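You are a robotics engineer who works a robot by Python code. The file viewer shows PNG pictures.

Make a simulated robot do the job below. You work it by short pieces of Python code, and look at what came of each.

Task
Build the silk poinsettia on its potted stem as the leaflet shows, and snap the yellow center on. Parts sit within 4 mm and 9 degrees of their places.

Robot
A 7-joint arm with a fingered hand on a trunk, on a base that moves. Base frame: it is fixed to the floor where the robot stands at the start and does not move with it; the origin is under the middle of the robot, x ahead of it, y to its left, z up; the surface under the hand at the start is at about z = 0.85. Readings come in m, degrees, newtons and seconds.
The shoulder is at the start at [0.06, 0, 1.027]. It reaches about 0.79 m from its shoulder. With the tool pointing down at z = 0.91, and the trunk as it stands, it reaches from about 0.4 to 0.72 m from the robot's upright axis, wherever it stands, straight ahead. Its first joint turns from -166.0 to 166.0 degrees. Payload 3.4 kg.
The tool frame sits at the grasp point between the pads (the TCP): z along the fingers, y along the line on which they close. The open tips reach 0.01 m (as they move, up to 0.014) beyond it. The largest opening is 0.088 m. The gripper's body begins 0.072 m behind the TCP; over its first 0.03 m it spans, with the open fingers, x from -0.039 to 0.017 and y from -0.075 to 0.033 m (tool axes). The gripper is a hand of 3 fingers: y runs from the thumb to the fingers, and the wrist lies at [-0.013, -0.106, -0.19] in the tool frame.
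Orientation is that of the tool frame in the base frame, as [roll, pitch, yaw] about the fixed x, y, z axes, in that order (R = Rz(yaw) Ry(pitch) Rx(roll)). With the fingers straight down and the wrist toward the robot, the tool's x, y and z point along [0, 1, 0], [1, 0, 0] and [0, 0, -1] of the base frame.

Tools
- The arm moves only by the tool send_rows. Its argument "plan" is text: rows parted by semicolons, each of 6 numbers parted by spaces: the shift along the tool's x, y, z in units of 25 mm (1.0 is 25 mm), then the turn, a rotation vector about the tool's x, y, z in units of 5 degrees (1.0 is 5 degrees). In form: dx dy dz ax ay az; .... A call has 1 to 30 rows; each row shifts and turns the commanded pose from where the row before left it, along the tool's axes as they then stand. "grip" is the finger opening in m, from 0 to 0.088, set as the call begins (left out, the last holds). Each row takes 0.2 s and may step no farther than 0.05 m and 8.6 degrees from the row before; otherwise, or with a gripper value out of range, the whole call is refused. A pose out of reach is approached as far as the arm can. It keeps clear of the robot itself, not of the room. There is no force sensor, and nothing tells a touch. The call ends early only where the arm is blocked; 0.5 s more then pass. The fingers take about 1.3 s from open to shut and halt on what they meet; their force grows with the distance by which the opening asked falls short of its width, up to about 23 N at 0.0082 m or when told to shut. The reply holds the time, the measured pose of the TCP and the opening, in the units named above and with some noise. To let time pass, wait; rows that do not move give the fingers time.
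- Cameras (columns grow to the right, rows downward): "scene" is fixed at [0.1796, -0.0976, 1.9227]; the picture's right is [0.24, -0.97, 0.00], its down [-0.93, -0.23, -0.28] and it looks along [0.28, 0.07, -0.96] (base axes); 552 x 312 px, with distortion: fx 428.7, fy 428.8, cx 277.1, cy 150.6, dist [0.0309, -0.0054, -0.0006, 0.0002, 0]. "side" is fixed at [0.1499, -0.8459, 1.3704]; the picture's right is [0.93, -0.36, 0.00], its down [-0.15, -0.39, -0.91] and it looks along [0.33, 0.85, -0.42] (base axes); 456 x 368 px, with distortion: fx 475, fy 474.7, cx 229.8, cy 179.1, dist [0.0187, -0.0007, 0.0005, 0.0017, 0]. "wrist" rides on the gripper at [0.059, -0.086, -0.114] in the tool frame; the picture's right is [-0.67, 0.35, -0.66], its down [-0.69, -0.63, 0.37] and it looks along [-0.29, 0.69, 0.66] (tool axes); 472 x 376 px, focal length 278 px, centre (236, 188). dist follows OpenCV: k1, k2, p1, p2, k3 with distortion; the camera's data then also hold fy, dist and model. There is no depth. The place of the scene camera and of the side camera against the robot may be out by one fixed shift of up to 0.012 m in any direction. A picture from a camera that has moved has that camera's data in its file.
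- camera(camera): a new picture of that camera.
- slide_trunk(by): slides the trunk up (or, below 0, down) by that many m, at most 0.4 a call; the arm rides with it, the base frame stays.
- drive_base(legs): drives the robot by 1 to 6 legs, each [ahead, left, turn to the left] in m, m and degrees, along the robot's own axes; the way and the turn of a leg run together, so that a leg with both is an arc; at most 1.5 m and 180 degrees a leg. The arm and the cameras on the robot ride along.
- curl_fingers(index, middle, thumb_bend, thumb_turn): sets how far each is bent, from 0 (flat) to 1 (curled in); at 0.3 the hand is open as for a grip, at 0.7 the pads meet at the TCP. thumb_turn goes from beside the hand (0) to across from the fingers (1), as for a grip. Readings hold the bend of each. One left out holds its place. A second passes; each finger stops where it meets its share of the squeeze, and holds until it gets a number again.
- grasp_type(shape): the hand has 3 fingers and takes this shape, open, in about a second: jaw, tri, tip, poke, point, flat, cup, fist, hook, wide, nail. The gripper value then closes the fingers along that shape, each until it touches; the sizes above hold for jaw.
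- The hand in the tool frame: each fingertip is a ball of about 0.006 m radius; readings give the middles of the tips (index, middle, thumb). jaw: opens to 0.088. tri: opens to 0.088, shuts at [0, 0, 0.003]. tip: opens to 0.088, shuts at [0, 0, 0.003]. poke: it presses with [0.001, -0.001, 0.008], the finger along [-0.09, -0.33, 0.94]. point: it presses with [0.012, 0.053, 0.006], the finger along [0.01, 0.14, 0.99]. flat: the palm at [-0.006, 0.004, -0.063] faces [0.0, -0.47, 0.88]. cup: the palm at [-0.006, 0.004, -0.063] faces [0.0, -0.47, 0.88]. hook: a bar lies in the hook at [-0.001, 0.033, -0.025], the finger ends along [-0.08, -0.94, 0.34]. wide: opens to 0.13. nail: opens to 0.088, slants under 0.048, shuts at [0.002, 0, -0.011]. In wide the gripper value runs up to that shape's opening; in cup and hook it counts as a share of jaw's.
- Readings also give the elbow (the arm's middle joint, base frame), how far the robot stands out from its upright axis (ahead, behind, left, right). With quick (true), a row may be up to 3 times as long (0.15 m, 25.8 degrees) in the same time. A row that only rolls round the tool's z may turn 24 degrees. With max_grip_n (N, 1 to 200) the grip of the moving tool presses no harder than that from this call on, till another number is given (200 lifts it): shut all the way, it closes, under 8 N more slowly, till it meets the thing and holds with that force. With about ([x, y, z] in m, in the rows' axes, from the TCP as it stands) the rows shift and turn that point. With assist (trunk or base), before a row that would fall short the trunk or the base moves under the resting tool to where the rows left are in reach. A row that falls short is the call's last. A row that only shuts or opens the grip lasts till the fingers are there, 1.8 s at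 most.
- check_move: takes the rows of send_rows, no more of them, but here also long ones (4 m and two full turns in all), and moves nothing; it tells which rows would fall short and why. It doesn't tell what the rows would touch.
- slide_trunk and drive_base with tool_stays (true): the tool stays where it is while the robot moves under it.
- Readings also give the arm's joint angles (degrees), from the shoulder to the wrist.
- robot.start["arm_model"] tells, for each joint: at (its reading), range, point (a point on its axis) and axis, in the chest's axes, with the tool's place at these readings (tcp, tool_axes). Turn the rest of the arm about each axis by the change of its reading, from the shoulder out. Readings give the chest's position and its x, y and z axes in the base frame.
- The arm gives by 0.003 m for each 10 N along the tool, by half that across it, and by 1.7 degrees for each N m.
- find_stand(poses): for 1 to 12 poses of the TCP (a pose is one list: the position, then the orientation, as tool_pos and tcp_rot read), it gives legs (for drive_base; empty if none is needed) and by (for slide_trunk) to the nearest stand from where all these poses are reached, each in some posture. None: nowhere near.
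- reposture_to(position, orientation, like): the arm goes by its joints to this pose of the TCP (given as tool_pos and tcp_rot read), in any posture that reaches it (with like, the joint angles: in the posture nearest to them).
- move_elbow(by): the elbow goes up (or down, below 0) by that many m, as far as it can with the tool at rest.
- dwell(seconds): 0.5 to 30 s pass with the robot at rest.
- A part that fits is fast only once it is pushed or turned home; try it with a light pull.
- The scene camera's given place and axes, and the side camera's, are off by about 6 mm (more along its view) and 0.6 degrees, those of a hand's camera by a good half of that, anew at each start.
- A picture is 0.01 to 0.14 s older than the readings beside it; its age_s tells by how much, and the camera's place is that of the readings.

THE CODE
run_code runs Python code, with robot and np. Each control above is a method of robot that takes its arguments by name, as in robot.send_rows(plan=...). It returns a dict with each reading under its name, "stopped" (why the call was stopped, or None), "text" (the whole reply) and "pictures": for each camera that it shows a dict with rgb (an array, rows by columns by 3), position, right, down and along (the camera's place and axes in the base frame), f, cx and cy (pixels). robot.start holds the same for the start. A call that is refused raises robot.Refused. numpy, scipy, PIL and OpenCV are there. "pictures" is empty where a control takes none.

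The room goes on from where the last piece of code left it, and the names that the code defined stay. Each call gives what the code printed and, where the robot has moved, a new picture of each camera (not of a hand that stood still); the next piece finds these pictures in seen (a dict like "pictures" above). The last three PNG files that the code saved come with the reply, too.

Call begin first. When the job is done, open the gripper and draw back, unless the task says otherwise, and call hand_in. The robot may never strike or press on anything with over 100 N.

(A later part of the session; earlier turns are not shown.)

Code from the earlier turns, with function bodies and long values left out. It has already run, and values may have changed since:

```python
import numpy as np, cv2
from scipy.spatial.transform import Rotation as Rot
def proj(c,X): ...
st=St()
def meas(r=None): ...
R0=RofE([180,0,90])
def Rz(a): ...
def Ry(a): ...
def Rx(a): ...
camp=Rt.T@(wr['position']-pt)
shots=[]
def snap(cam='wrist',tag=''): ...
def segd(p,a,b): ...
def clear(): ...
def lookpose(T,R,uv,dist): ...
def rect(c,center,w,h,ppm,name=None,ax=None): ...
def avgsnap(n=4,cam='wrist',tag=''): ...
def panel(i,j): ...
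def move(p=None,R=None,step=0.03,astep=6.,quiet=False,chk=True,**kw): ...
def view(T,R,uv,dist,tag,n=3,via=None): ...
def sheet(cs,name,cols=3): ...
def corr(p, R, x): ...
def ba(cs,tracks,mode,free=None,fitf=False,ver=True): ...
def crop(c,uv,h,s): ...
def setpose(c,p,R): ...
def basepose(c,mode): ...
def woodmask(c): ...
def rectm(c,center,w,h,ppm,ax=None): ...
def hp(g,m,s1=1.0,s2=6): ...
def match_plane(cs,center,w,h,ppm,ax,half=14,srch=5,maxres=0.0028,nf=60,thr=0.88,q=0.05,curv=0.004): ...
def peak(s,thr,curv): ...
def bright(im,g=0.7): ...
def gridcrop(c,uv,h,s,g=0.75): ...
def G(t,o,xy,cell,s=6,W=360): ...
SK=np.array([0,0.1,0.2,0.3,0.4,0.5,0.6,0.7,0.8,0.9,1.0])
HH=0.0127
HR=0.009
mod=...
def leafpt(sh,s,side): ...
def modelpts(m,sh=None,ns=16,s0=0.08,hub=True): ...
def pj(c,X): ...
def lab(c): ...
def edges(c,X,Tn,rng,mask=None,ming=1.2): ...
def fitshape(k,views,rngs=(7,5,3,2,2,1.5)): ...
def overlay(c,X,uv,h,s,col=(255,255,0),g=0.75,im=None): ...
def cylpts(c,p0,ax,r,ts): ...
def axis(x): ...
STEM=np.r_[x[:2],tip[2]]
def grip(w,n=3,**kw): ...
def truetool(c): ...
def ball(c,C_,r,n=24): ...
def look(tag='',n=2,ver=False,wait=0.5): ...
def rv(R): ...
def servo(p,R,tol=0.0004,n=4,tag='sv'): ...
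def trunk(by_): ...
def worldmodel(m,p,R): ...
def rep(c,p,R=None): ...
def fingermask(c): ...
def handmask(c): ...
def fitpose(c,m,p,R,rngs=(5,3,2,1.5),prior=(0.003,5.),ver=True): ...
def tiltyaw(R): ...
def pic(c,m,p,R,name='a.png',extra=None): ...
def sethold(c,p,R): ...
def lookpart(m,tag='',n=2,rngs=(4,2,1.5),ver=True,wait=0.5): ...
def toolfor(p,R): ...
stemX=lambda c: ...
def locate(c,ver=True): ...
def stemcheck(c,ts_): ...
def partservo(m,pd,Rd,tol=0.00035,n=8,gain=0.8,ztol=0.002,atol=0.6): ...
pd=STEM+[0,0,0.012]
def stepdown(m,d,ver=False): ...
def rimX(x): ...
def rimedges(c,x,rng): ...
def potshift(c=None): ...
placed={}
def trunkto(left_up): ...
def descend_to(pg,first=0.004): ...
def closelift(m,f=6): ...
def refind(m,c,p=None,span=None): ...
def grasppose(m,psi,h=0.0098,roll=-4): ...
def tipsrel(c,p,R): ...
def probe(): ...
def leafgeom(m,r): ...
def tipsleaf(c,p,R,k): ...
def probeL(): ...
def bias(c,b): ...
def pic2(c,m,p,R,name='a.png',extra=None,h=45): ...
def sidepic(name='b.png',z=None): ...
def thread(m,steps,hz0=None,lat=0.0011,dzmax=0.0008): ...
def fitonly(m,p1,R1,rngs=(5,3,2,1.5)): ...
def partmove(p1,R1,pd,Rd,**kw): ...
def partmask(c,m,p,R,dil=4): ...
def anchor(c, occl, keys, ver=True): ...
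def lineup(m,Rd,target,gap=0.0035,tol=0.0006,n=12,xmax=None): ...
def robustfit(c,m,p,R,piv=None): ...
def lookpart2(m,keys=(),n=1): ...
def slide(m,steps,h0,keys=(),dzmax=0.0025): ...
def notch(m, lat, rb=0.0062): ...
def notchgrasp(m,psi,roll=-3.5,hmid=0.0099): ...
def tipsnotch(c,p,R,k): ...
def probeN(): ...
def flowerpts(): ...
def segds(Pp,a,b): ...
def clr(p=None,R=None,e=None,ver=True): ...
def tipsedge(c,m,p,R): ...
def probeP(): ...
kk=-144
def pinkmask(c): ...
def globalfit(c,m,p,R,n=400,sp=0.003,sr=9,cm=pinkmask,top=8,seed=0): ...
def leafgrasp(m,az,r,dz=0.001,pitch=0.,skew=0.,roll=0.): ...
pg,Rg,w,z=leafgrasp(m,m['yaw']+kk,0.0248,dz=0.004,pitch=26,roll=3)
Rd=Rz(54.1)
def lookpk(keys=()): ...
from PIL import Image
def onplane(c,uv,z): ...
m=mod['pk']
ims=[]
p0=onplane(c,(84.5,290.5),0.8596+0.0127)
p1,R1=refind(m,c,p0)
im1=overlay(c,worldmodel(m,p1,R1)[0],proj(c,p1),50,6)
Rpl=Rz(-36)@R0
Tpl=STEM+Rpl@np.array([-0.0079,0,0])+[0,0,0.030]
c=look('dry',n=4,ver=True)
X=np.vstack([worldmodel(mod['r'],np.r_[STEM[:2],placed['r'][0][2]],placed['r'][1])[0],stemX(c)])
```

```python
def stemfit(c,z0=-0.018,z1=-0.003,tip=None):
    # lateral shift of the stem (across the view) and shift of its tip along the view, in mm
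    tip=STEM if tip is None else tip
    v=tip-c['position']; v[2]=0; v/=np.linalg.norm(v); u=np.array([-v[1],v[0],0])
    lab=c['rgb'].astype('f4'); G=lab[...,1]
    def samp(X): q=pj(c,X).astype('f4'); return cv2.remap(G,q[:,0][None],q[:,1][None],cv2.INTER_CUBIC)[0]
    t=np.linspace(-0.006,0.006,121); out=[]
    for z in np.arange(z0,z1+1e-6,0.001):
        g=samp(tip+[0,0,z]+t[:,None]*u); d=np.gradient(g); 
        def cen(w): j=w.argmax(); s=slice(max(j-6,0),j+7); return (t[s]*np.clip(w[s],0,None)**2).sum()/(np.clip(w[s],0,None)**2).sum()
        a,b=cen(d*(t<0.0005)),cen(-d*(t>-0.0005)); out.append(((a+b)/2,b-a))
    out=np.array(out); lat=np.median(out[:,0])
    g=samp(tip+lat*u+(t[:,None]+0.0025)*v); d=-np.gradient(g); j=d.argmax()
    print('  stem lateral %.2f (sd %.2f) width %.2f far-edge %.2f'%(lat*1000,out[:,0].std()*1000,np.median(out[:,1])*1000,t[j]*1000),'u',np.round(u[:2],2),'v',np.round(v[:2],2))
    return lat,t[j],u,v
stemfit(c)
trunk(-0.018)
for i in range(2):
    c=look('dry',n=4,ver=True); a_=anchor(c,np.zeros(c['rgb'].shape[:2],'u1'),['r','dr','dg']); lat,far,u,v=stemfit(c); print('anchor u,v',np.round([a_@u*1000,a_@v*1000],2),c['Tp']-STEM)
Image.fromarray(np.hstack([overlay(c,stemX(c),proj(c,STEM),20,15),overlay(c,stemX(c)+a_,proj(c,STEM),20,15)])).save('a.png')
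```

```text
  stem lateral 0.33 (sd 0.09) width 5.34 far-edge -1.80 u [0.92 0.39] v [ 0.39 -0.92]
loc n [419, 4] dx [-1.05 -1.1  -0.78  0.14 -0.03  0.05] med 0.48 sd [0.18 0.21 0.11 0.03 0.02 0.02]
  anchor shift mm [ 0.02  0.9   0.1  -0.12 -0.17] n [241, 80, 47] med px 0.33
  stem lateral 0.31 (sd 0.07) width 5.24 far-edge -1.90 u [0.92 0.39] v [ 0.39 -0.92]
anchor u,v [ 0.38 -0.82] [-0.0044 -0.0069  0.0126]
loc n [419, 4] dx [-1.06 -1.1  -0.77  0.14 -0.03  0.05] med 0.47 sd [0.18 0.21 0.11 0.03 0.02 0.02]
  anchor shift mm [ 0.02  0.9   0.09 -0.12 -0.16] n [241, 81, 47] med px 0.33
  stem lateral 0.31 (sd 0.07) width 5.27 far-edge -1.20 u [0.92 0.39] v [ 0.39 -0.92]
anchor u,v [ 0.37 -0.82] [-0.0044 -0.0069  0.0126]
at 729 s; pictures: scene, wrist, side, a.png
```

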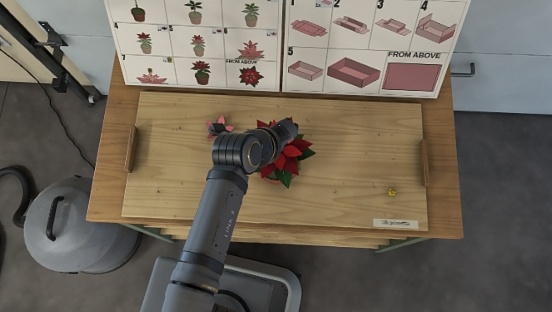

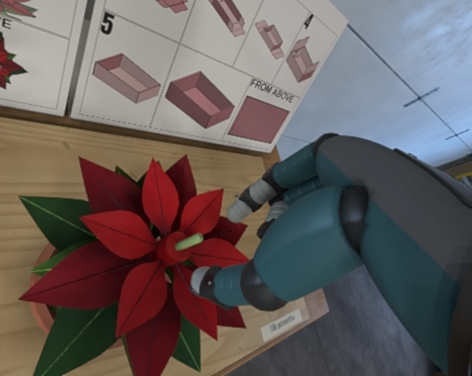

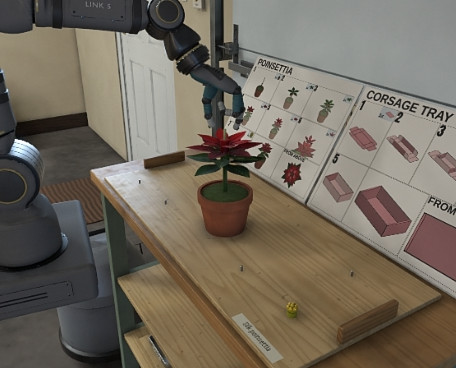

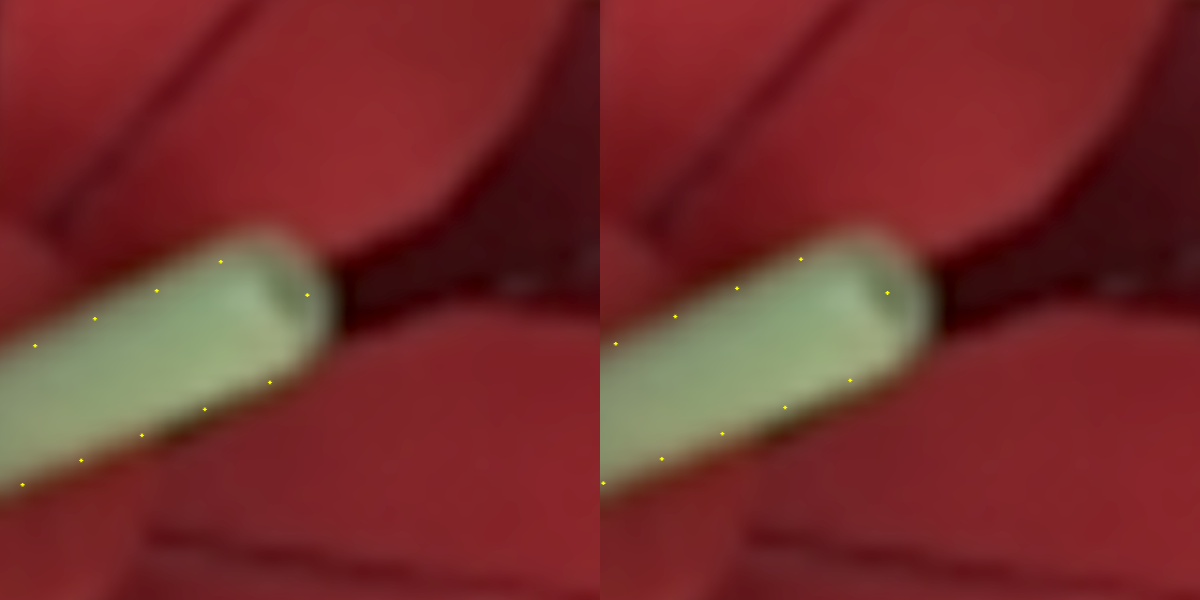

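```python
Cpl=(st.p-c['Tp'],st.R@c['TR'].T)
trunk(0.04)
Rg=Rz(m['yaw']-18)@R0
pg=m['p']+Rg@np.array([-0.0077,0,0])+[0,0,0.0070+0.003]
move(np.r_[pg[:2]-[0.005,0.003],st.p[2]],Rg); grip(0.054,3)
pm,Rm=meas(); e=np.array(st.last['elbow'])
for dz in (0.05,0.1,0.15,0.2,0.26): clr(pm-[0,0,dz],Rm,e-[0,0,dz])
trunk(-0.12); print(st.last['text'][:80],st.last['trunk travel left (down, up)']); clr()
```

```text
err mm [ 6.   1.7 -1.1] deg [-0.15 -0.16 -0.13] pos [0.5137, 0.117, 1.1341] rot [179.8, 0.1, 72.8] grip 0.031 stopped None q [-4.0, 6.3, 18.8, 89.7, -29.6, 57.4, 49.5]
grip 0.054 -> 0.0536 [0.45, 0.93, 0.45, 1.0] [[-0.0004, 0.0327, 0.0031], [-0.0074, -0.0027, -0.0408], [0.0001, -0.0339, 0.0031]] None
  clearance {'fore': 0.203, 'wrist': 0.195, 'base': 0.133, 'palm': 0.115, 'thumb': 0.106, 'cam': 0.192} elbow [0.1228 0.0174 1.2693]
  clearance {'fore': 0.161, 'wrist': 0.153, 'base': 0.097, 'palm': 0.084, 'thumb': 0.085, 'cam': 0.162} elbow [0.1228 0.0174 1.2193]
  clearance {'fore': 0.12, 'wrist': 0.112, 'base': 0.068, 'palm': 0.067, 'thumb': 0.079, 'cam': 0.142} elbow [0.1228 0.0174 1.1693]
  clearance {'fore': 0.085, 'wrist': 0.078, 'base': 0.053, 'palm': 0.051, 'thumb': 0.079, 'cam': 0.134} elbow [0.1228 0.0174 1.1193]
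  clearance {'fore': 0.061, 'wrist': 0.054, 'base': 0.047, 'palm': 0.063, 'thumb': 0.099, 'cam': 0.131} elbow [0.1228 0.0174 1.0593]
time_s: 735.2
tool_pos: [0.5131, 0.1159, 1.014]
tcp_rot: [179.7, 0.0, 72.8]
grip [-0.419, 0.171]
  clearance {'fore': 0.144, 'wrist': 0.135, 'base': 0.084, 'palm': 0.075, 'thumb': 0.079, 'cam': 0.152} elbow [0.1172 0.0163 1.2004]
at 735 s; pictures: scene, wrist, side
```

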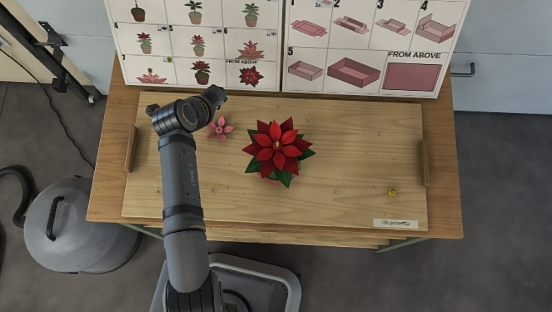

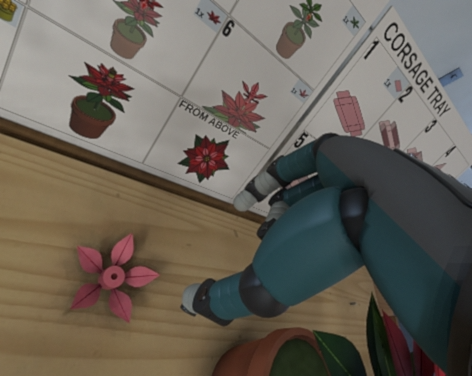

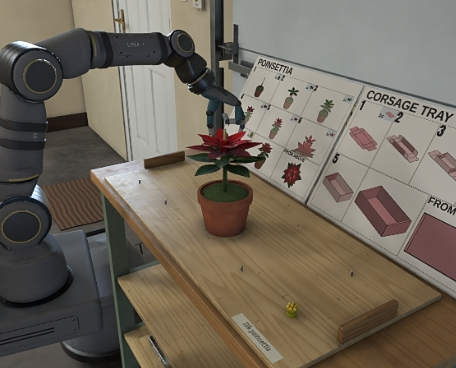

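```python
trunk(-0.112); clr()
c=look(ver=True); p1,R1=fitpose(c,m,m['p'],Rz(m['yaw'])); print(p1,tiltyaw(R1))
m['p']=np.r_[p1[:2],0.8596]; m['yaw']=tiltyaw(R1)[1]
Rg=Rz(m['yaw']-18)@R0; pg=m['p']+Rg@np.array([-0.0077,0,0])+[0,0,0.0070+0.003]
c=servo(pg+[0,0,0.028],Rg,tol=0.0005,n=4); p1,R1=fitpose(c,m,m['p'],Rz(m['yaw'])); print(p1,tiltyaw(R1)); tipsedge(c,m,p1,R1)
pic2(c,m,p1,R1)
```

```text
clearance {'fore': 0.068, 'wrist': 0.061, 'base': 0.044, 'palm': 0.052, 'thumb': 0.085, 'cam': 0.129} elbow [0.1219 0.0129 1.0895]
loc n [228, 18] dx [-0.59  0.34  0.06 -0.02  0.06  0.02] med 0.46 sd [0.07 0.13 0.08 0.03 0.01 0.01]
  fit n 205 med px 0.14 dx [ 0.01 -0.39  0.41 -0.08 -0.09  0.07] sd [0.11 0.12 0.26 0.16 0.22 0.07]
[0.515  0.1252 0.86  ] (array([-0.09,  0.08]), 1.0)
 servo err mm [-1.77  1.61 -3.81] deg [0.07 0.25 0.16]
 servo err mm [ 0.04 -0.77  0.42] deg [0.07 0.24 0.17]
 servo err mm [-0.17  1.46  0.11] deg [0.07 0.24 0.16]
 servo err mm [ 0.37 -0.18  0.46] deg [0.07 0.25 0.16]
  fit n 199 med px 0.13 dx [ 0.04 -0.03  0.27 -0.03 -0.06 -0.03] sd [0.13 0.13 0.27 0.15 0.23 0.08]
[0.5151 0.1252 0.8599] (array([-0.06,  0.03]), 0.97)
    rho 33.3 az -32 z 34.3 (edge 9.4 away, z 11.7) | rho 15.4 az -120 z 78.0 (edge 0.9 away, z 5.9) | rho 35.1 az 174 z 34.0 (edge 10.0 away, z 12.6) grip 0.0535
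at 741 s; pictures: scene, wrist, side, a.png
```

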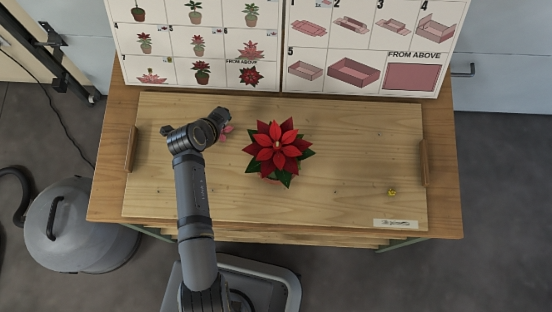

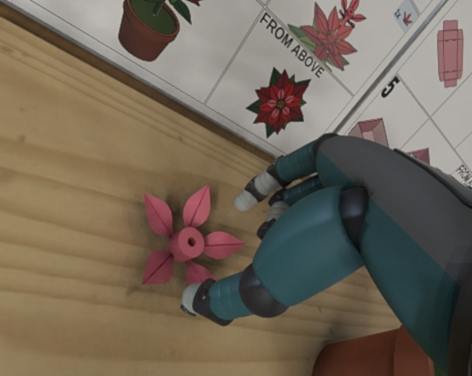

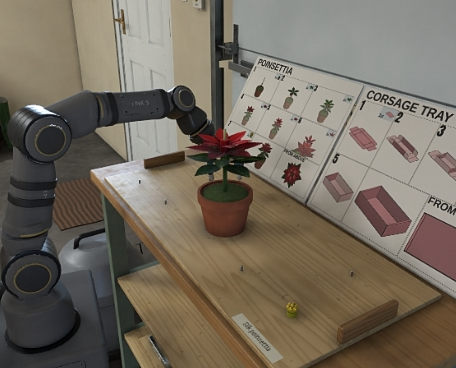

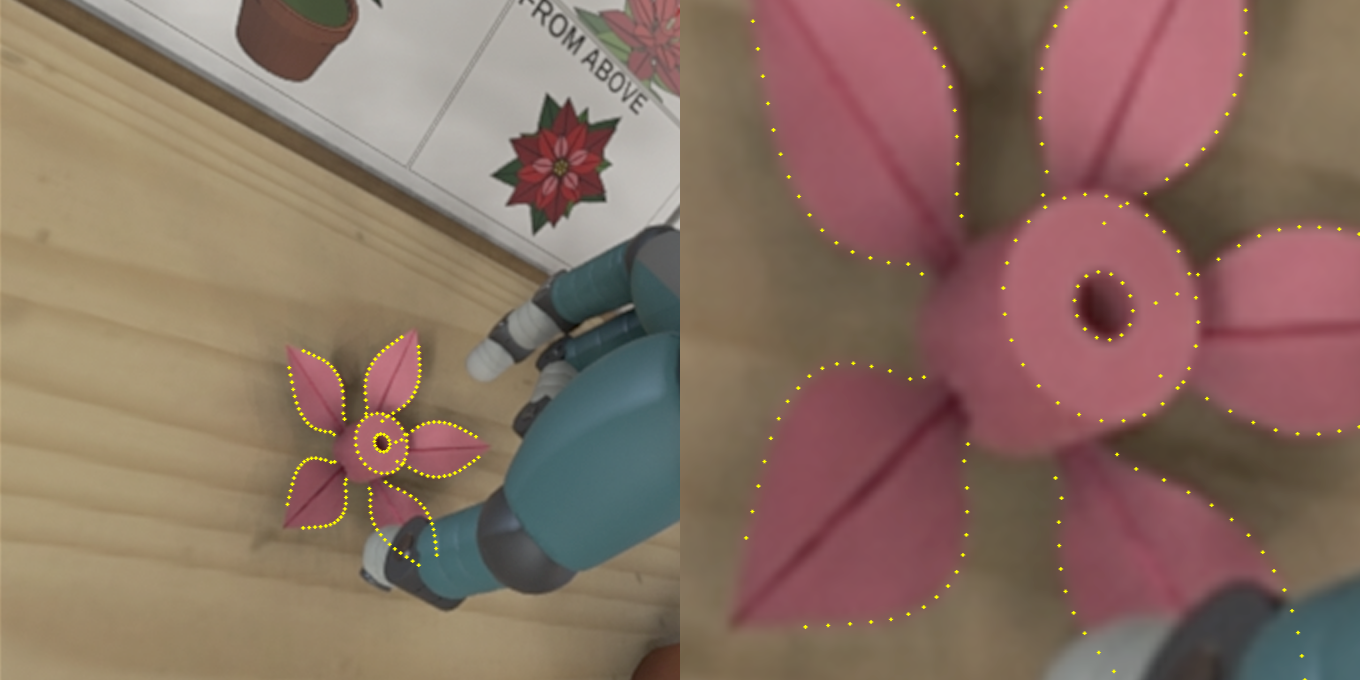

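```python
def probeN():
    c=look(); p1,R1=fitpose(c,m,m['p'],Rz(m['yaw']),ver=False); print('TCP-err',np.round((c['Tp']-pg)*1000,2),'part',np.round((p1-m['p'])*1000,2),tiltyaw(R1)); tipsedge(c,m,p1,R1); return c,p1,R1
trunk(-0.020); c,p1,R1=probeN()
trunk(-(c['Tp'][2]-pg[2])); c,p1,R1=probeN(); pic2(c,m,p1,R1)
```

```text
TCP-err [ 0.51 -0.21  8.03] part [ 0.32 -0.28  0.01] (array([-0.15,  0.21]), 1.0)
    rho 33.9 az -32 z 14.9 (edge 9.8 away, z 11.9) | rho 15.4 az -118 z 58.8 (edge 1.6 away, z 5.9) | rho 34.5 az 174 z 14.9 (edge 9.7 away, z 12.3) grip 0.0535
TCP-err [-0.01  0.12  0.04] part [ 0.21 -0.17  0.25] (array([-0.33,  0.06]), 1.12)
    rho 33.4 az -32 z 6.6 (edge 9.4 away, z 11.7) | rho 15.1 az -119 z 50.6 (edge 1.2 away, z 5.8) | rho 34.9 az 174 z 6.8 (edge 9.8 away, z 12.6) grip 0.0535
at 744 s; pictures: scene, wrist, side, a.png
```

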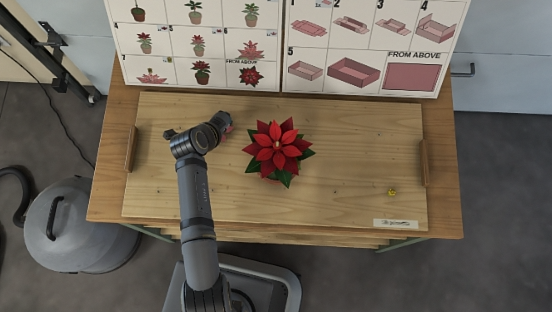

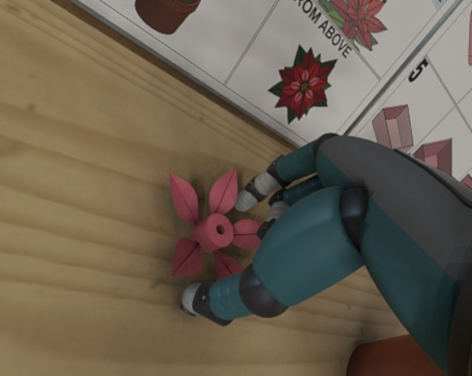

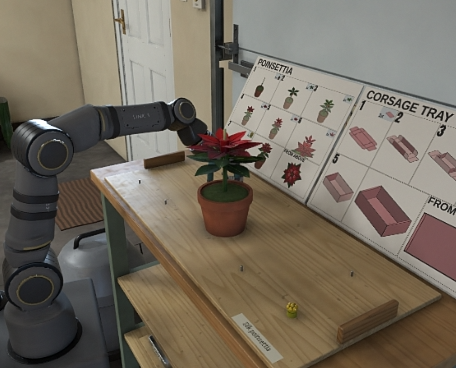

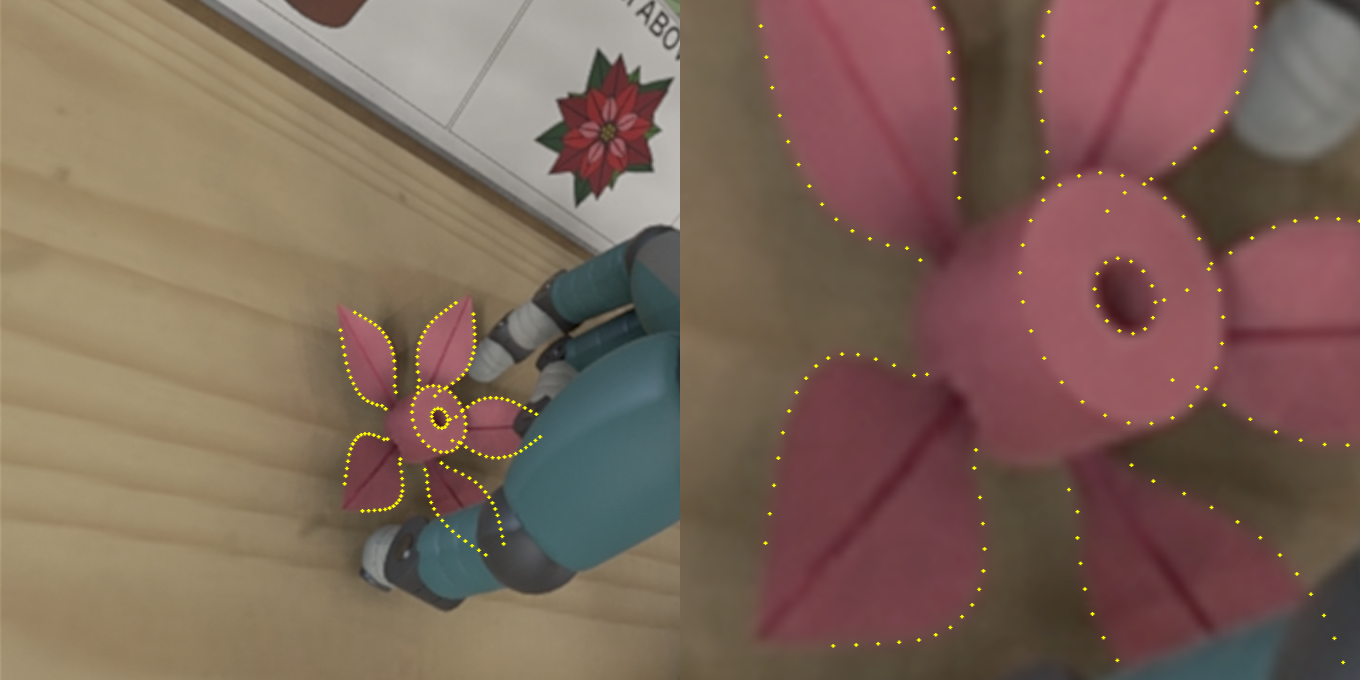

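```python
grip(0.044,4,max_grip_n=3); c,p1,R1=probeN()
grip(0.0,5,max_grip_n=3); c,p1,R1=probeN(); sethold(c,p1,R1)
st.last=robot.dwell(seconds=1.5); c,p1,R1,_=lookpk(); tipsedge(c,m,p1,R1); pic2(c,m,p1,R1)
```

```text
grip 0.044 -> 0.0435 [0.5, 0.93, 0.52, 1.0] [[-0.0007, 0.0283, 0.0031], [-0.0083, -0.0026, -0.0392], [-0.0001, -0.0283, 0.003]] None
TCP-err [ 0.05  0.13 -0.2 ] part [ 0.14 -0.08  0.35] (array([-0.23,  0.05]), 1.08)
    rho 29.4 az -35 z 6.4 (edge 7.7 away, z 10.6) | rho 16.0 az -118 z 48.6 (edge 1.4 away, z 6.3) | rho 29.7 az 176 z 7.5 (edge 7.1 away, z 11.1) grip 0.0439
grip 0.0 -> 0.0312 [0.57, 0.96, 0.55, 1.0] [[-0.0005, 0.0201, 0.0029], [-0.0081, -0.0026, -0.0435], [-0.0003, -0.022, 0.0024]] None
TCP-err [ 0.16  0.12 -0.03] part [-0.45 -1.43  0.75] (array([0.59, 3.82]), 1.36)
    rho 21.5 az -37 z 5.8 (edge 4.1 away, z 8.7) | rho 17.8 az -116 z 51.7 (edge 1.8 away, z 7.2) | rho 21.8 az 180 z 6.1 (edge 4.6 away, z 8.7) grip 0.0311
  in hand mm [ 6.04 -0.2   9.21] axis [ 3.82 -0.28] | world [0.5146 0.1238 0.8604] (array([0.59, 3.82]), 1.36)
IoU [np.float64(0.84), np.float64(0.84), np.float64(0.84)]
vs tip [  64.84  169.07 -218.83] anchor [0. 0.] (array([0.67, 3.86]), 1.37) in hand [ 6.04 -0.24  9.15] grip 0.0311
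    rho 21.5 az -37 z 5.7 (edge 4.1 away, z 8.7) | rho 17.8 az -116 z 51.6 (edge 1.8 away, z 7.2) | rho 21.7 az 180 z 6.0 (edge 4.6 away, z 8.7) grip 0.0311
at 750 s; pictures: scene, wrist, side, a.png
```

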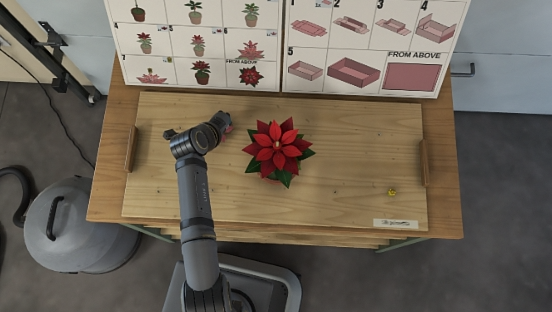

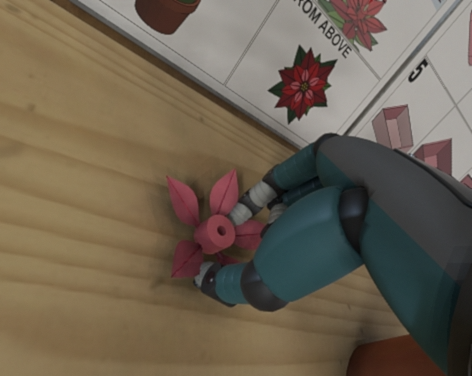

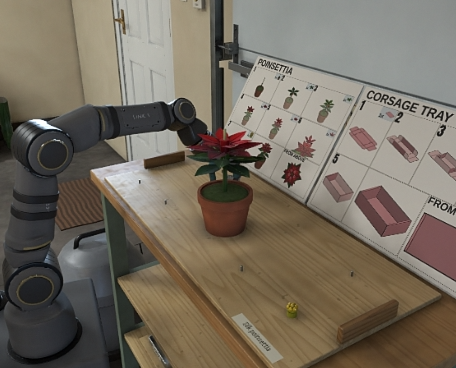

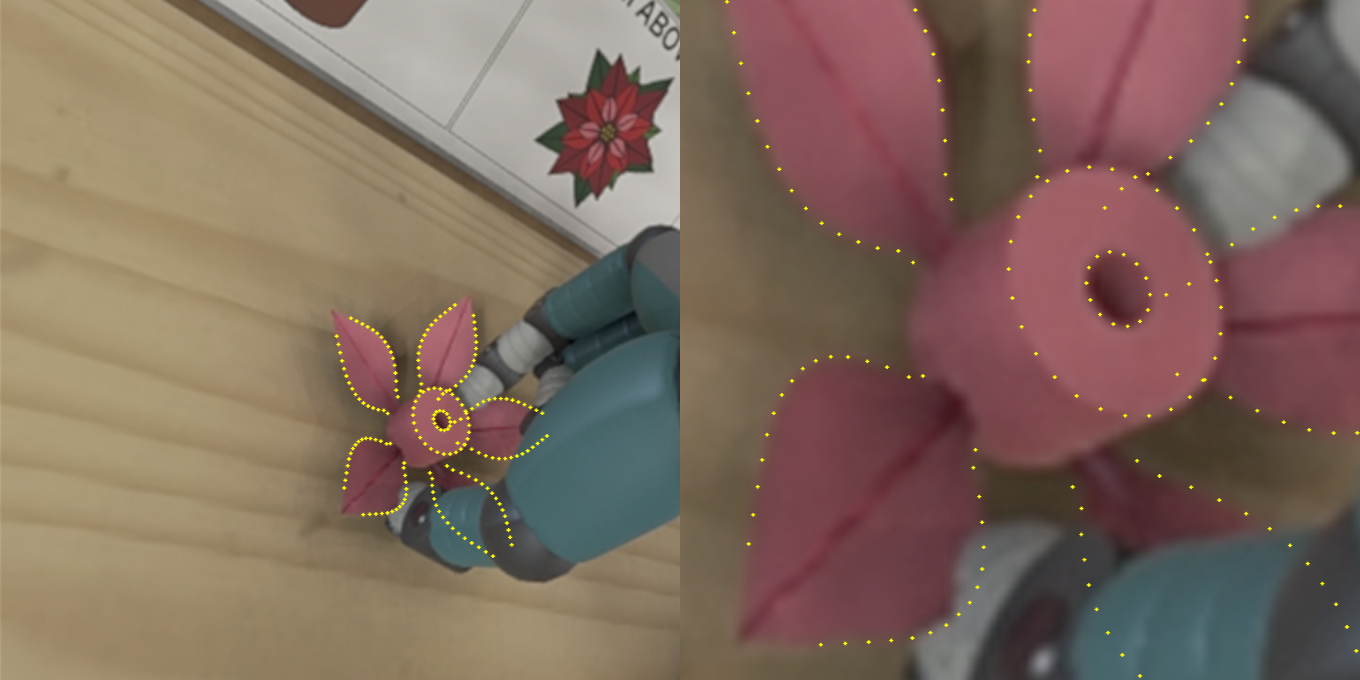

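```python
def lp(keys=(),n=2,wait=0.4):
    c=look('pk',n=n,wait=wait); p,R=fitpose(c,m,c['Tp']+c['TR']@st.hp,c['TR']@st.hR,rngs=(6,4,2.5,1.5),ver=False)
    k=partmask(c,m,p,R,0)>0; M=pinkmask(c); V=(handmask(c)>0); fill=(k&M&V).sum()/max(1,(k&V).sum())
    st.hp=c['TR'].T@(p-c['Tp']); st.hR=c['TR'].T@R
    a_=anchor(c,partmask(c,m,p,R),keys,ver=False) if keys else np.zeros(3)
    print('t',st.last['time_s'],'vs tip',np.round((p-STEM-a_)*1000,2),'anchor',np.round(a_[:2]*1000,2),tiltyaw(R),'| in hand',np.round(st.hp*1000,2),np.round(np.degrees(st.hR[:2,2]),1),'grip',st.last['grip_width'],'fill %.2f'%fill); return c,p,R,a_
trunk(0.012); c,p1,R1,_=lp()
Rd=Rz(-17.9); pd=p1+[0.0,0.015,0.004]
partmove(p1,R1,pd,Rd,step=0.008,astep=2.5); c,p1,R1,_=lp(); clr()
move(st.p+[0.03,0.03,0],step=0.01,quiet=True); c,p1,R1,_=lp()
move(st.p-[0.03,0.03,0],step=0.01,quiet=True); c,p1,R1,_=lp(); tipsedge(c,m,p1,R1); pic2(c,m,p1,R1)
```

```text
Traceback (most recent call last):
  File "code107", line 7, in <module>
    trunk(0.012); c,p1,R1,_=lp()
                            ~~^^
  File "code107", line 2, in lp
    c=look('pk',n=n,wait=wait); p,R=fitpose(c,m,c['Tp']+c['TR']@st.hp,c['TR']@st.hR,rngs=(6,4,2.5,1.5),ver=False)
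  File "code28", line 5, in look
    if wait: st.last=robot.dwell(seconds=wait)
                     ~~~~~~~~~~~^^^^^^^^^^^^^^
Refused: 0.4 is not a number from 0.5 to 30
at 751 s; pictures: scene, wrist, side
```

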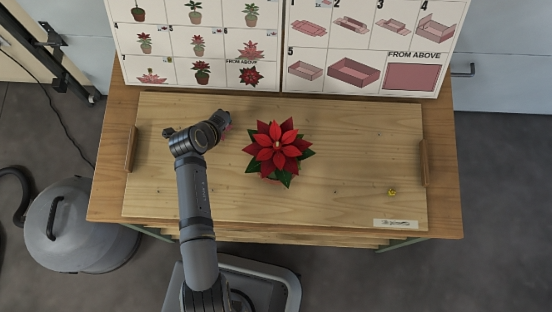

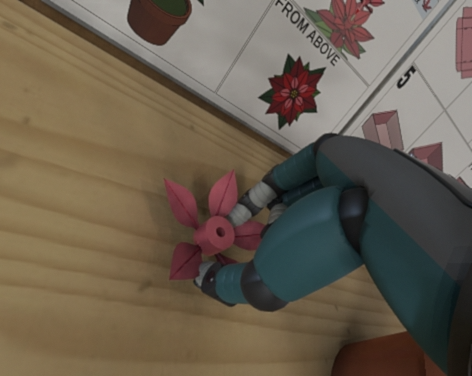

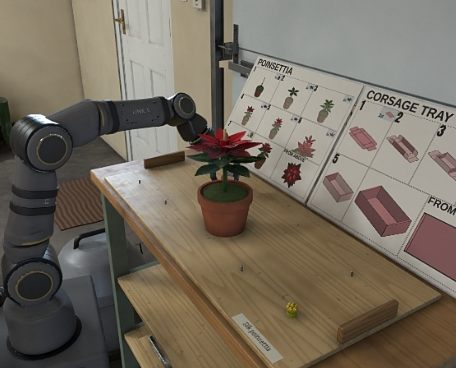

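```python
lp.__defaults__=((),2,0.5)
c,p1,R1,_=lp()
Rd=Rz(-17.9); pd=p1+[0.0,0.015,0.004]
partmove(p1,R1,pd,Rd,step=0.008,astep=2.5); c,p1,R1,_=lp(); clr()
move(st.p+[0.02,0.03,0],step=0.01,quiet=True); c,p1,R1,_=lp()
move(st.p-[0.02,0.03,0],step=0.01,quiet=True); c,p1,R1,_=lp(); tipsedge(c,m,p1,R1); pic2(c,m,p1,R1)
```

```text
t 751.3 vs tip [  63.79  168.38 -208.19] anchor [0. 0.] (array([0.72, 5.8 ]), 1.8) | in hand [ 5.48 -0.97  9.67] [ 5.7 -0.8] grip 0.0301 fill 0.84
err mm [ 7.1  0.3 -2. ] deg [-0.3  -0.3   0.23] pos [0.5107, 0.1326, 0.8852] rot [-179.4, -5.7, 53.4] grip 0.0303 stopped None q [-10.4, 9.5, 17.5, 86.3, -36.0, 66.4, 75.1]
t 754.0 vs tip [  64.99  183.56 -203.53] anchor [0. 0.] (array([0.13, 0.82]), -17.59) | in hand [ 5.29 -0.68  9.81] [ 6.4 -1. ] grip 0.0303 fill 0.81
  clearance {'fore': 0.089, 'wrist': 0.088, 'base': 0.068, 'palm': 0.07, 'thumb': 0.113, 'cam': 0.149} elbow [0.1312 0.0227 1.0696]
t 755.8 vs tip [  84.79  214.92 -203.93] anchor [0. 0.] (array([0.09, 0.67]), -17.65) | in hand [ 5.22 -0.74  9.76] [ 6.8 -1. ] grip 0.0302 fill 0.80
t 757.6 vs tip [  63.22  183.79 -203.55] anchor [0. 0.] (array([0.65, 1.09]), -18.01) | in hand [ 5.18 -0.77  9.75] [ 7.2 -1.1] grip 0.03 fill 0.81
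    rho 20.6 az -35 z 5.6 (edge 4.0 away, z 8.3) | rho 19.8 az -112 z 51.2 (edge 3.1 away, z 7.9) | rho 21.0 az 179 z 6.6 (edge 4.0 away, z 8.5) grip 0.03
at 758 s; pictures: scene, wrist, side, a.png
```

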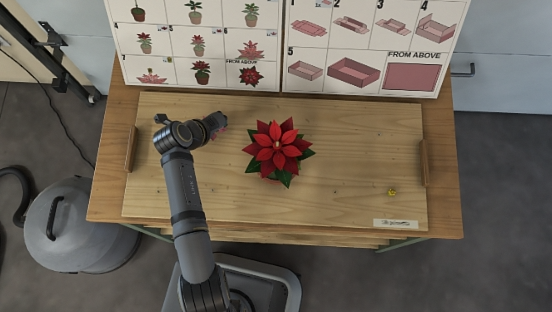

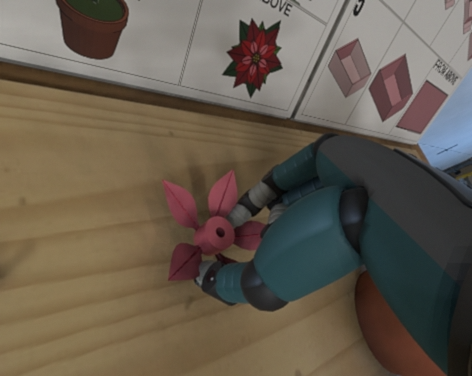

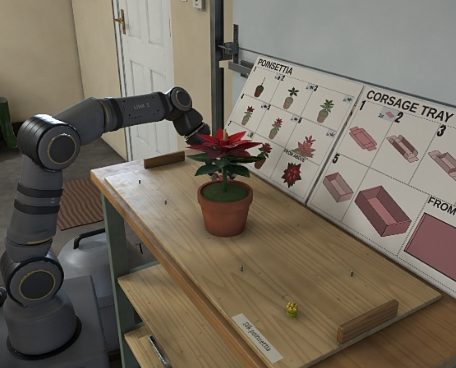

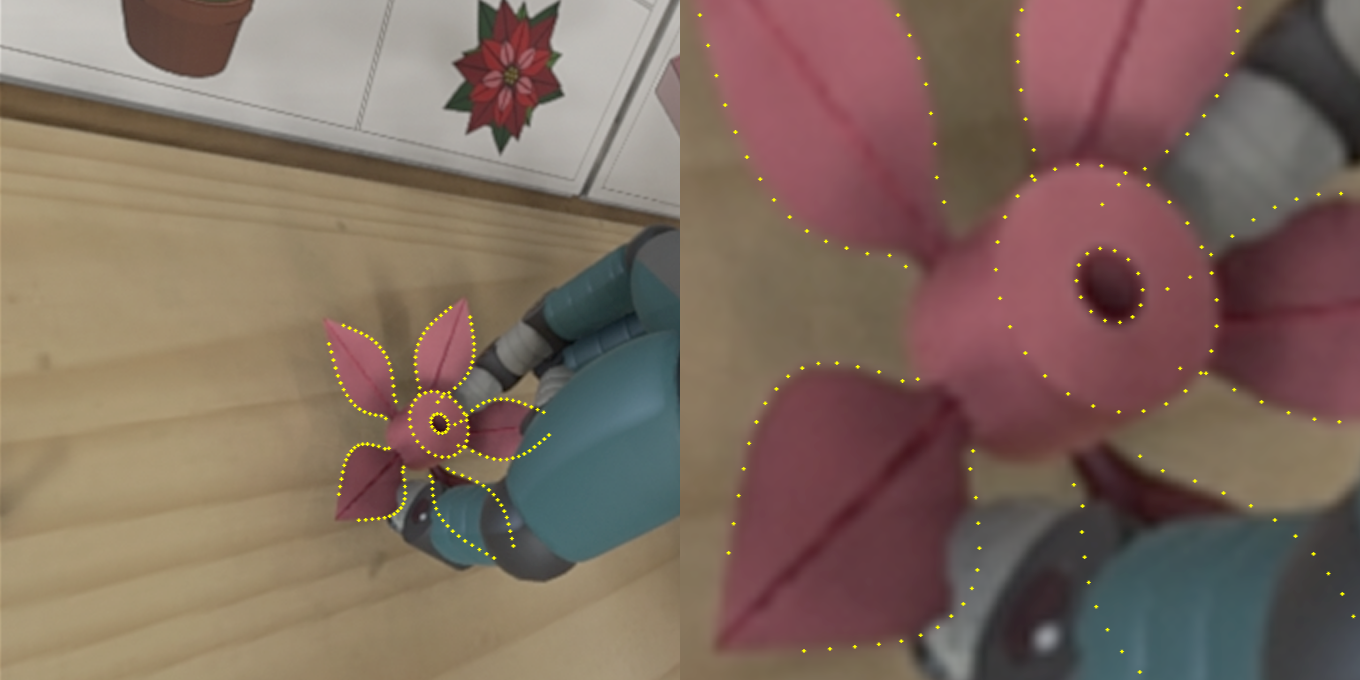

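```python
print(st.last['trunk travel left (down, up)'])
trunk(0.06); c,p1,R1,_=lp(n=1)
trunk(STEM[2]+0.018-p1[2]); c,p1,R1,_=lp(n=1); pic2(c,m,p1,R1); print(st.last['trunk travel left (down, up)'])
```

```text
[-0.291, 0.299]
t 759.4 vs tip [  63.26  183.41 -143.8 ] anchor [0. 0.] (array([0.93, 1.51]), -18.05) | in hand [ 4.86 -0.42 10.18] [ 7.7 -1.1] grip 0.03 fill 0.80
t 762.5 vs tip [ 63.09 183.39  17.06] anchor [0. 0.] (array([1.07, 2.1 ]), -18.14) | in hand [ 4.5  -0.06 10.61] [ 8.3 -1.3] grip 0.03 fill 0.77
[-0.513, 0.077]
at 762 s; pictures: scene, wrist, side, a.png
```

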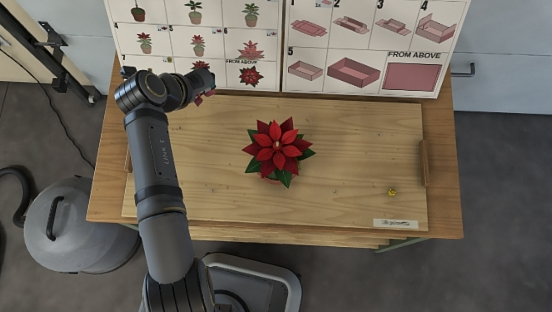

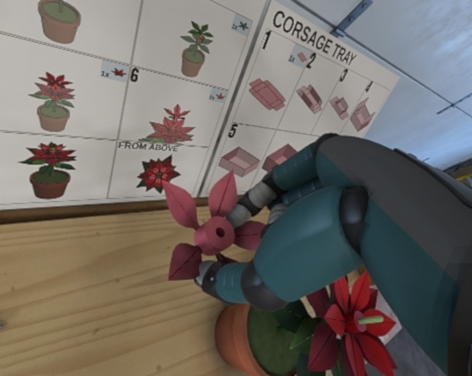

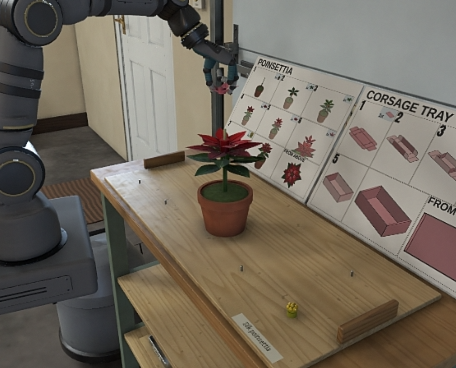

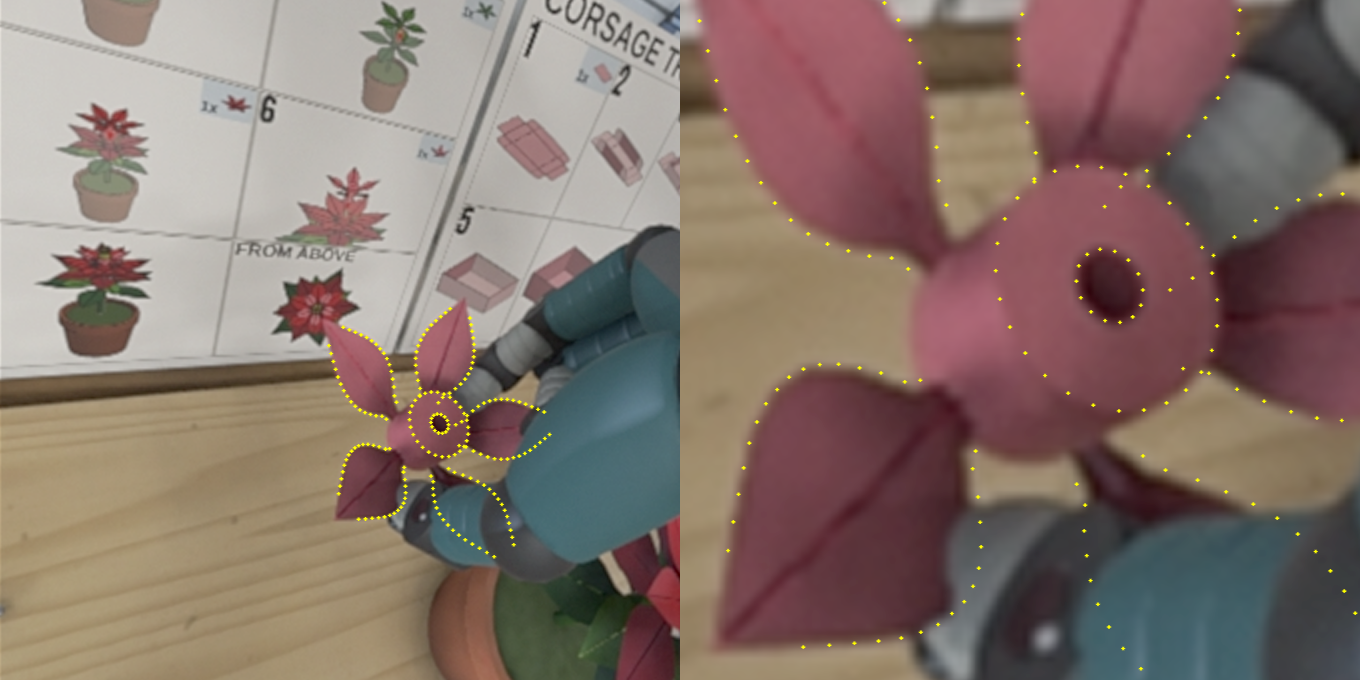

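```python
ray=np.array([5.05,-0.6,4.0])/1000-camp; ray/=np.linalg.norm(ray); print(ray)
Rlev=Rot.from_rotvec(-np.radians(1.0)*st.R[:,1]*0).as_matrix()@Rd
partmove(p1,R1,STEM+[0,0.001,0.020],Rd,step=0.012,astep=2.5); c,p1,R1,a_=lp(['r','dr','dg']); pic2(c,m,p1,R1,extra=stemX(c)+a_); clr()
```

```text
[-0.3466  0.5453  0.7632]
err mm [ 5.5  2.1 -4.2] deg [ 0.14 -0.5  -0.25] pos [0.4458, -0.0484, 1.1075] rot [-178.9, -8.5, 53.1] grip 0.0294 stopped None q [2.9, -14.4, -1.1, 111.3, -16.9, 49.6, 42.7]
t 766.8 vs tip [-0.69  1.37 21.04] anchor [-0.01  1.05] (array([0.54, 1.17]), -17.86) | in hand [ 4.88 -1.13  9.18] [ 9.6 -1.4] grip 0.0294 fill 0.87
  clearance {'fore': 0.197, 'wrist': 0.187, 'base': 0.111, 'palm': 0.07, 'thumb': 0.044, 'cam': 0.138} elbow [ 0.029  -0.0003  1.3009]
at 767 s; pictures: scene, wrist, side, a.png
```

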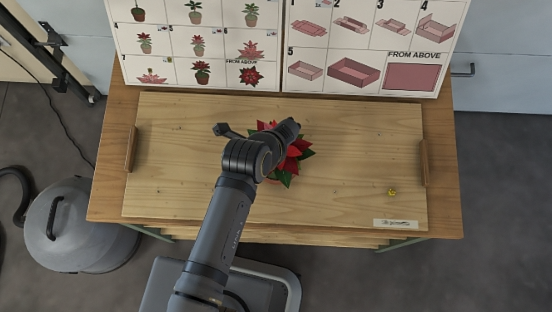

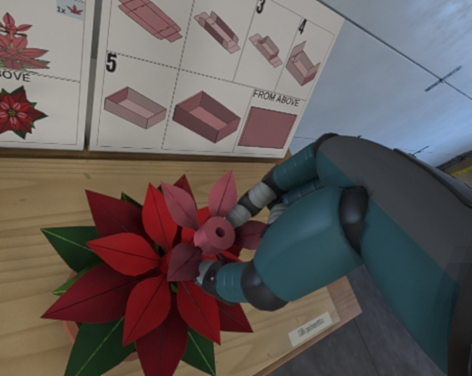

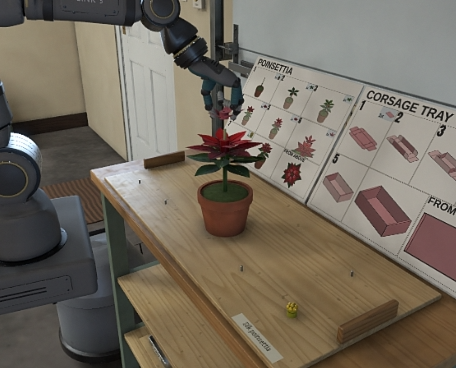

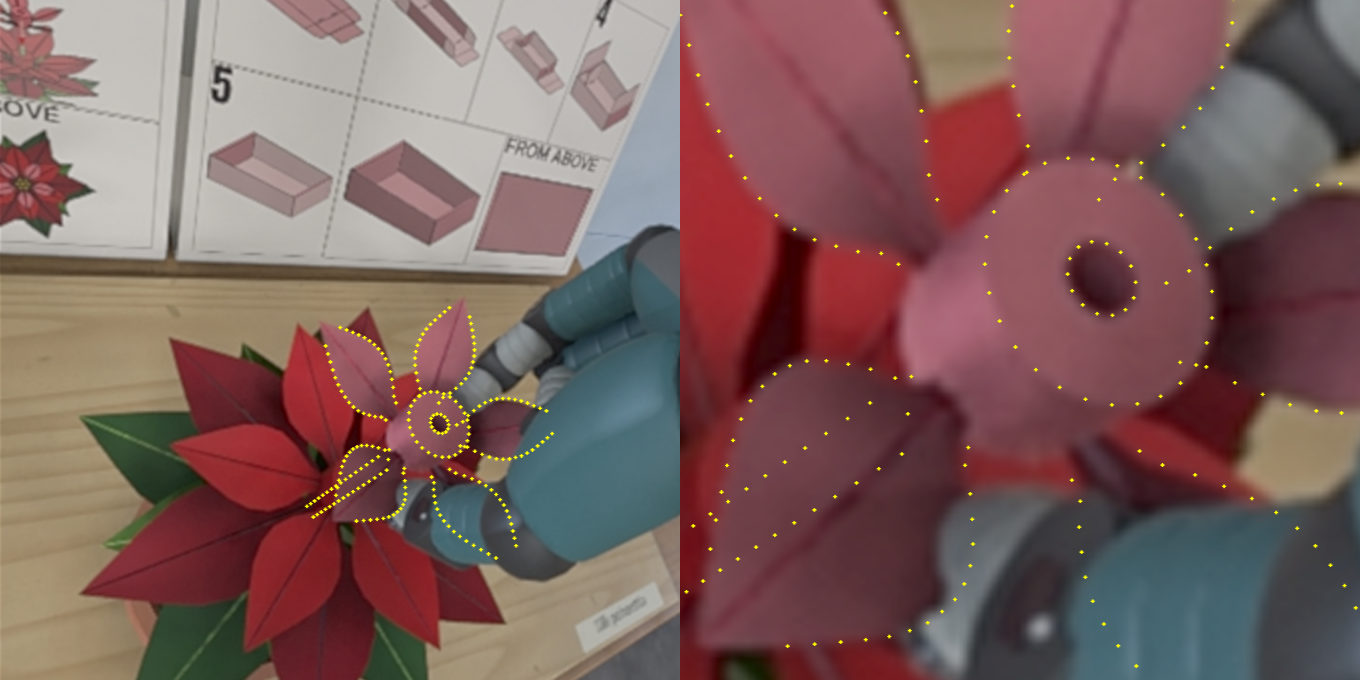

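```python
hp0,hR0=st.hp.copy(),st.hR.copy()
L=[s for s in shots if s.get('tag')=='pk' and 'Tp' in s][-9:]
for s in L:
    p,R=fitpose(s,m,s['Tp']+s['TR']@hp0,s['TR']@hR0,rngs=(6,4,2.5,1.5,1.5),ver=False)
    mid=s['Tp']+s['TR']@s['tips'][[0,2]].mean(0); M=R.T@(mid-p); ry=R.T@s['TR']@ray
    print(np.round(s['Tp'][2],3),'tips mid',np.round(s['tips'][[0,2]].mean(0)*1000,2),'in part',np.round(M*1000,2),'along ray %.2f'%(M@ry*1000),'hp',np.round(s['TR'].T@(p-s['Tp'])*1000,2),np.round(np.degrees((s['TR'].T@R)[:2,2]),1))
```

```text
1.126 tips mid [  2.2   -1.45 -11.1 ] in part [-3.71 -4.46 27.4 ] along ray -23.20 hp [ 4.43  4.26 16.22] [ 6.7 -7.8]
0.87 tips mid [-0.45 -0.4   2.85] in part [-2.32 -6.5   5.85] along ray -2.64 hp [ 6.04 -0.25  9.15] [ 3.9 -0.2]
0.881 tips mid [ 0.   -0.95  2.95] in part [-1.89 -5.82  6.13] along ray -3.21 hp [ 5.48 -0.98  9.67] [ 5.7 -0.8]
0.885 tips mid [ 0.   -0.95  2.95] in part [-2.11 -5.65  6.22] along ray -3.54 hp [ 5.29 -0.69  9.8 ] [ 6.4 -1. ]
0.884 tips mid [ 0.   -0.95  2.95] in part [-2.04 -5.64  6.13] along ray -3.49 hp [ 5.22 -0.75  9.75] [ 6.9 -1. ]
0.885 tips mid [ 0.   -0.95  2.95] in part [-2.02 -5.64  6.09] along ray -3.48 hp [ 5.18 -0.78  9.74] [ 7.2 -1.1]
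0.945 tips mid [ 0.   -0.95  2.95] in part [-2.27 -5.34  6.52] along ray -4.12 hp [ 4.86 -0.42 10.18] [ 7.7 -1.1]
1.106 tips mid [ 0.   -0.65  2.3 ] in part [-2.22 -5.21  7.57] along ray -5.09 hp [ 4.5  -0.07 10.6 ] [ 8.3 -1.3]
1.109 tips mid [-0.05 -1.1   2.5 ] in part [-1.74 -5.73  5.71] along ray -3.31 hp [ 4.89 -1.18  9.14] [ 9.6 -1.4]
at 767 s; pictures: none, as the robot has not moved
```

```python
K3=['r','dr','dg']
def lq(n=2):
    c,p,R,a_=lp(K3,n=n); mid=c['Tp']+c['TR']@c['tips'][[0,2]].mean(0); rw=c['TR']@ray; d=(mid-p)@rw+0.0036
    p2=p+0.7*np.clip(d,-0.0015,0.0015)*rw; print('      range corr %.2f -> vs tip'%(d*1000),np.round((p2-STEM-a_)*1000,2)); return c,p2,R,a_
Rd2=Rot.from_rotvec(np.radians(1.2)*np.array([0.81,-0.59,0])).as_matrix()@Rd; print(tiltyaw(Rd2))
partmove(p1,R1,STEM+a_+[0,0,0.012],Rd2,step=0.01,astep=2.5,quiet=True); c,p1,R1,a_=lq()
trunk(-(p1[2]-STEM[2]-0.003)); 
for i in range(5):
    c,p1,R1,a_=lq(); e=STEM+a_-p1; e[2]=0
    if np.linalg.norm(e)<0.0005: break
    move(st.p+0.8*e,quiet=True)
pic2(c,m,p1,R1,extra=stemX(c)+a_)
```

```text
(array([-0.71, -0.97]), -17.9)
t 768.0 vs tip [-1.29 -0.37 12.8 ] anchor [-0.09  1.02] (array([-0.3, -0.8]), -17.97) | in hand [ 4.97 -1.53  8.79] [ 9.9 -1.1] grip 0.0294 fill 0.85
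      range corr 0.77 -> vs tip [-1.12 -0.62 12.36]
t 769.3 vs tip [-1.04 -0.22  3.31] anchor [-0.11  0.99] (array([-0.28, -0.65]), -17.96) | in hand [ 5.   -1.57  8.67] [10.  -1.2] grip 0.0294 fill 0.87
      range corr 0.90 -> vs tip [-0.85 -0.52  2.79]
t 770.1 vs tip [-1.03 -0.25  3.22] anchor [-0.13  0.99] (array([-0.33, -0.62]), -17.95) | in hand [ 5.   -1.55  8.68] [10.  -1.2] grip 0.0294 fill 0.86
      range corr 0.88 -> vs tip [-0.84 -0.54  2.71]
t 771.1 vs tip [-0.75  0.56  3.13] anchor [-0.13  0.98] (array([-0.27, -0.75]), -17.96) | in hand [ 5.01 -1.6   8.67] [10.  -1.1] grip 0.0294 fill 0.89
      range corr 0.91 -> vs tip [-0.55  0.26  2.6 ]
t 772.1 vs tip [-0.13  0.34  4.04] anchor [-0.1   0.97] (array([-0.31, -0.67]), -17.96) | in hand [ 4.99 -1.54  8.73] [10.  -1.2] grip 0.0294 fill 0.89
      range corr 0.83 -> vs tip [0.05 0.07 3.56]
at 772 s; pictures: scene, wrist, side, a.png
```

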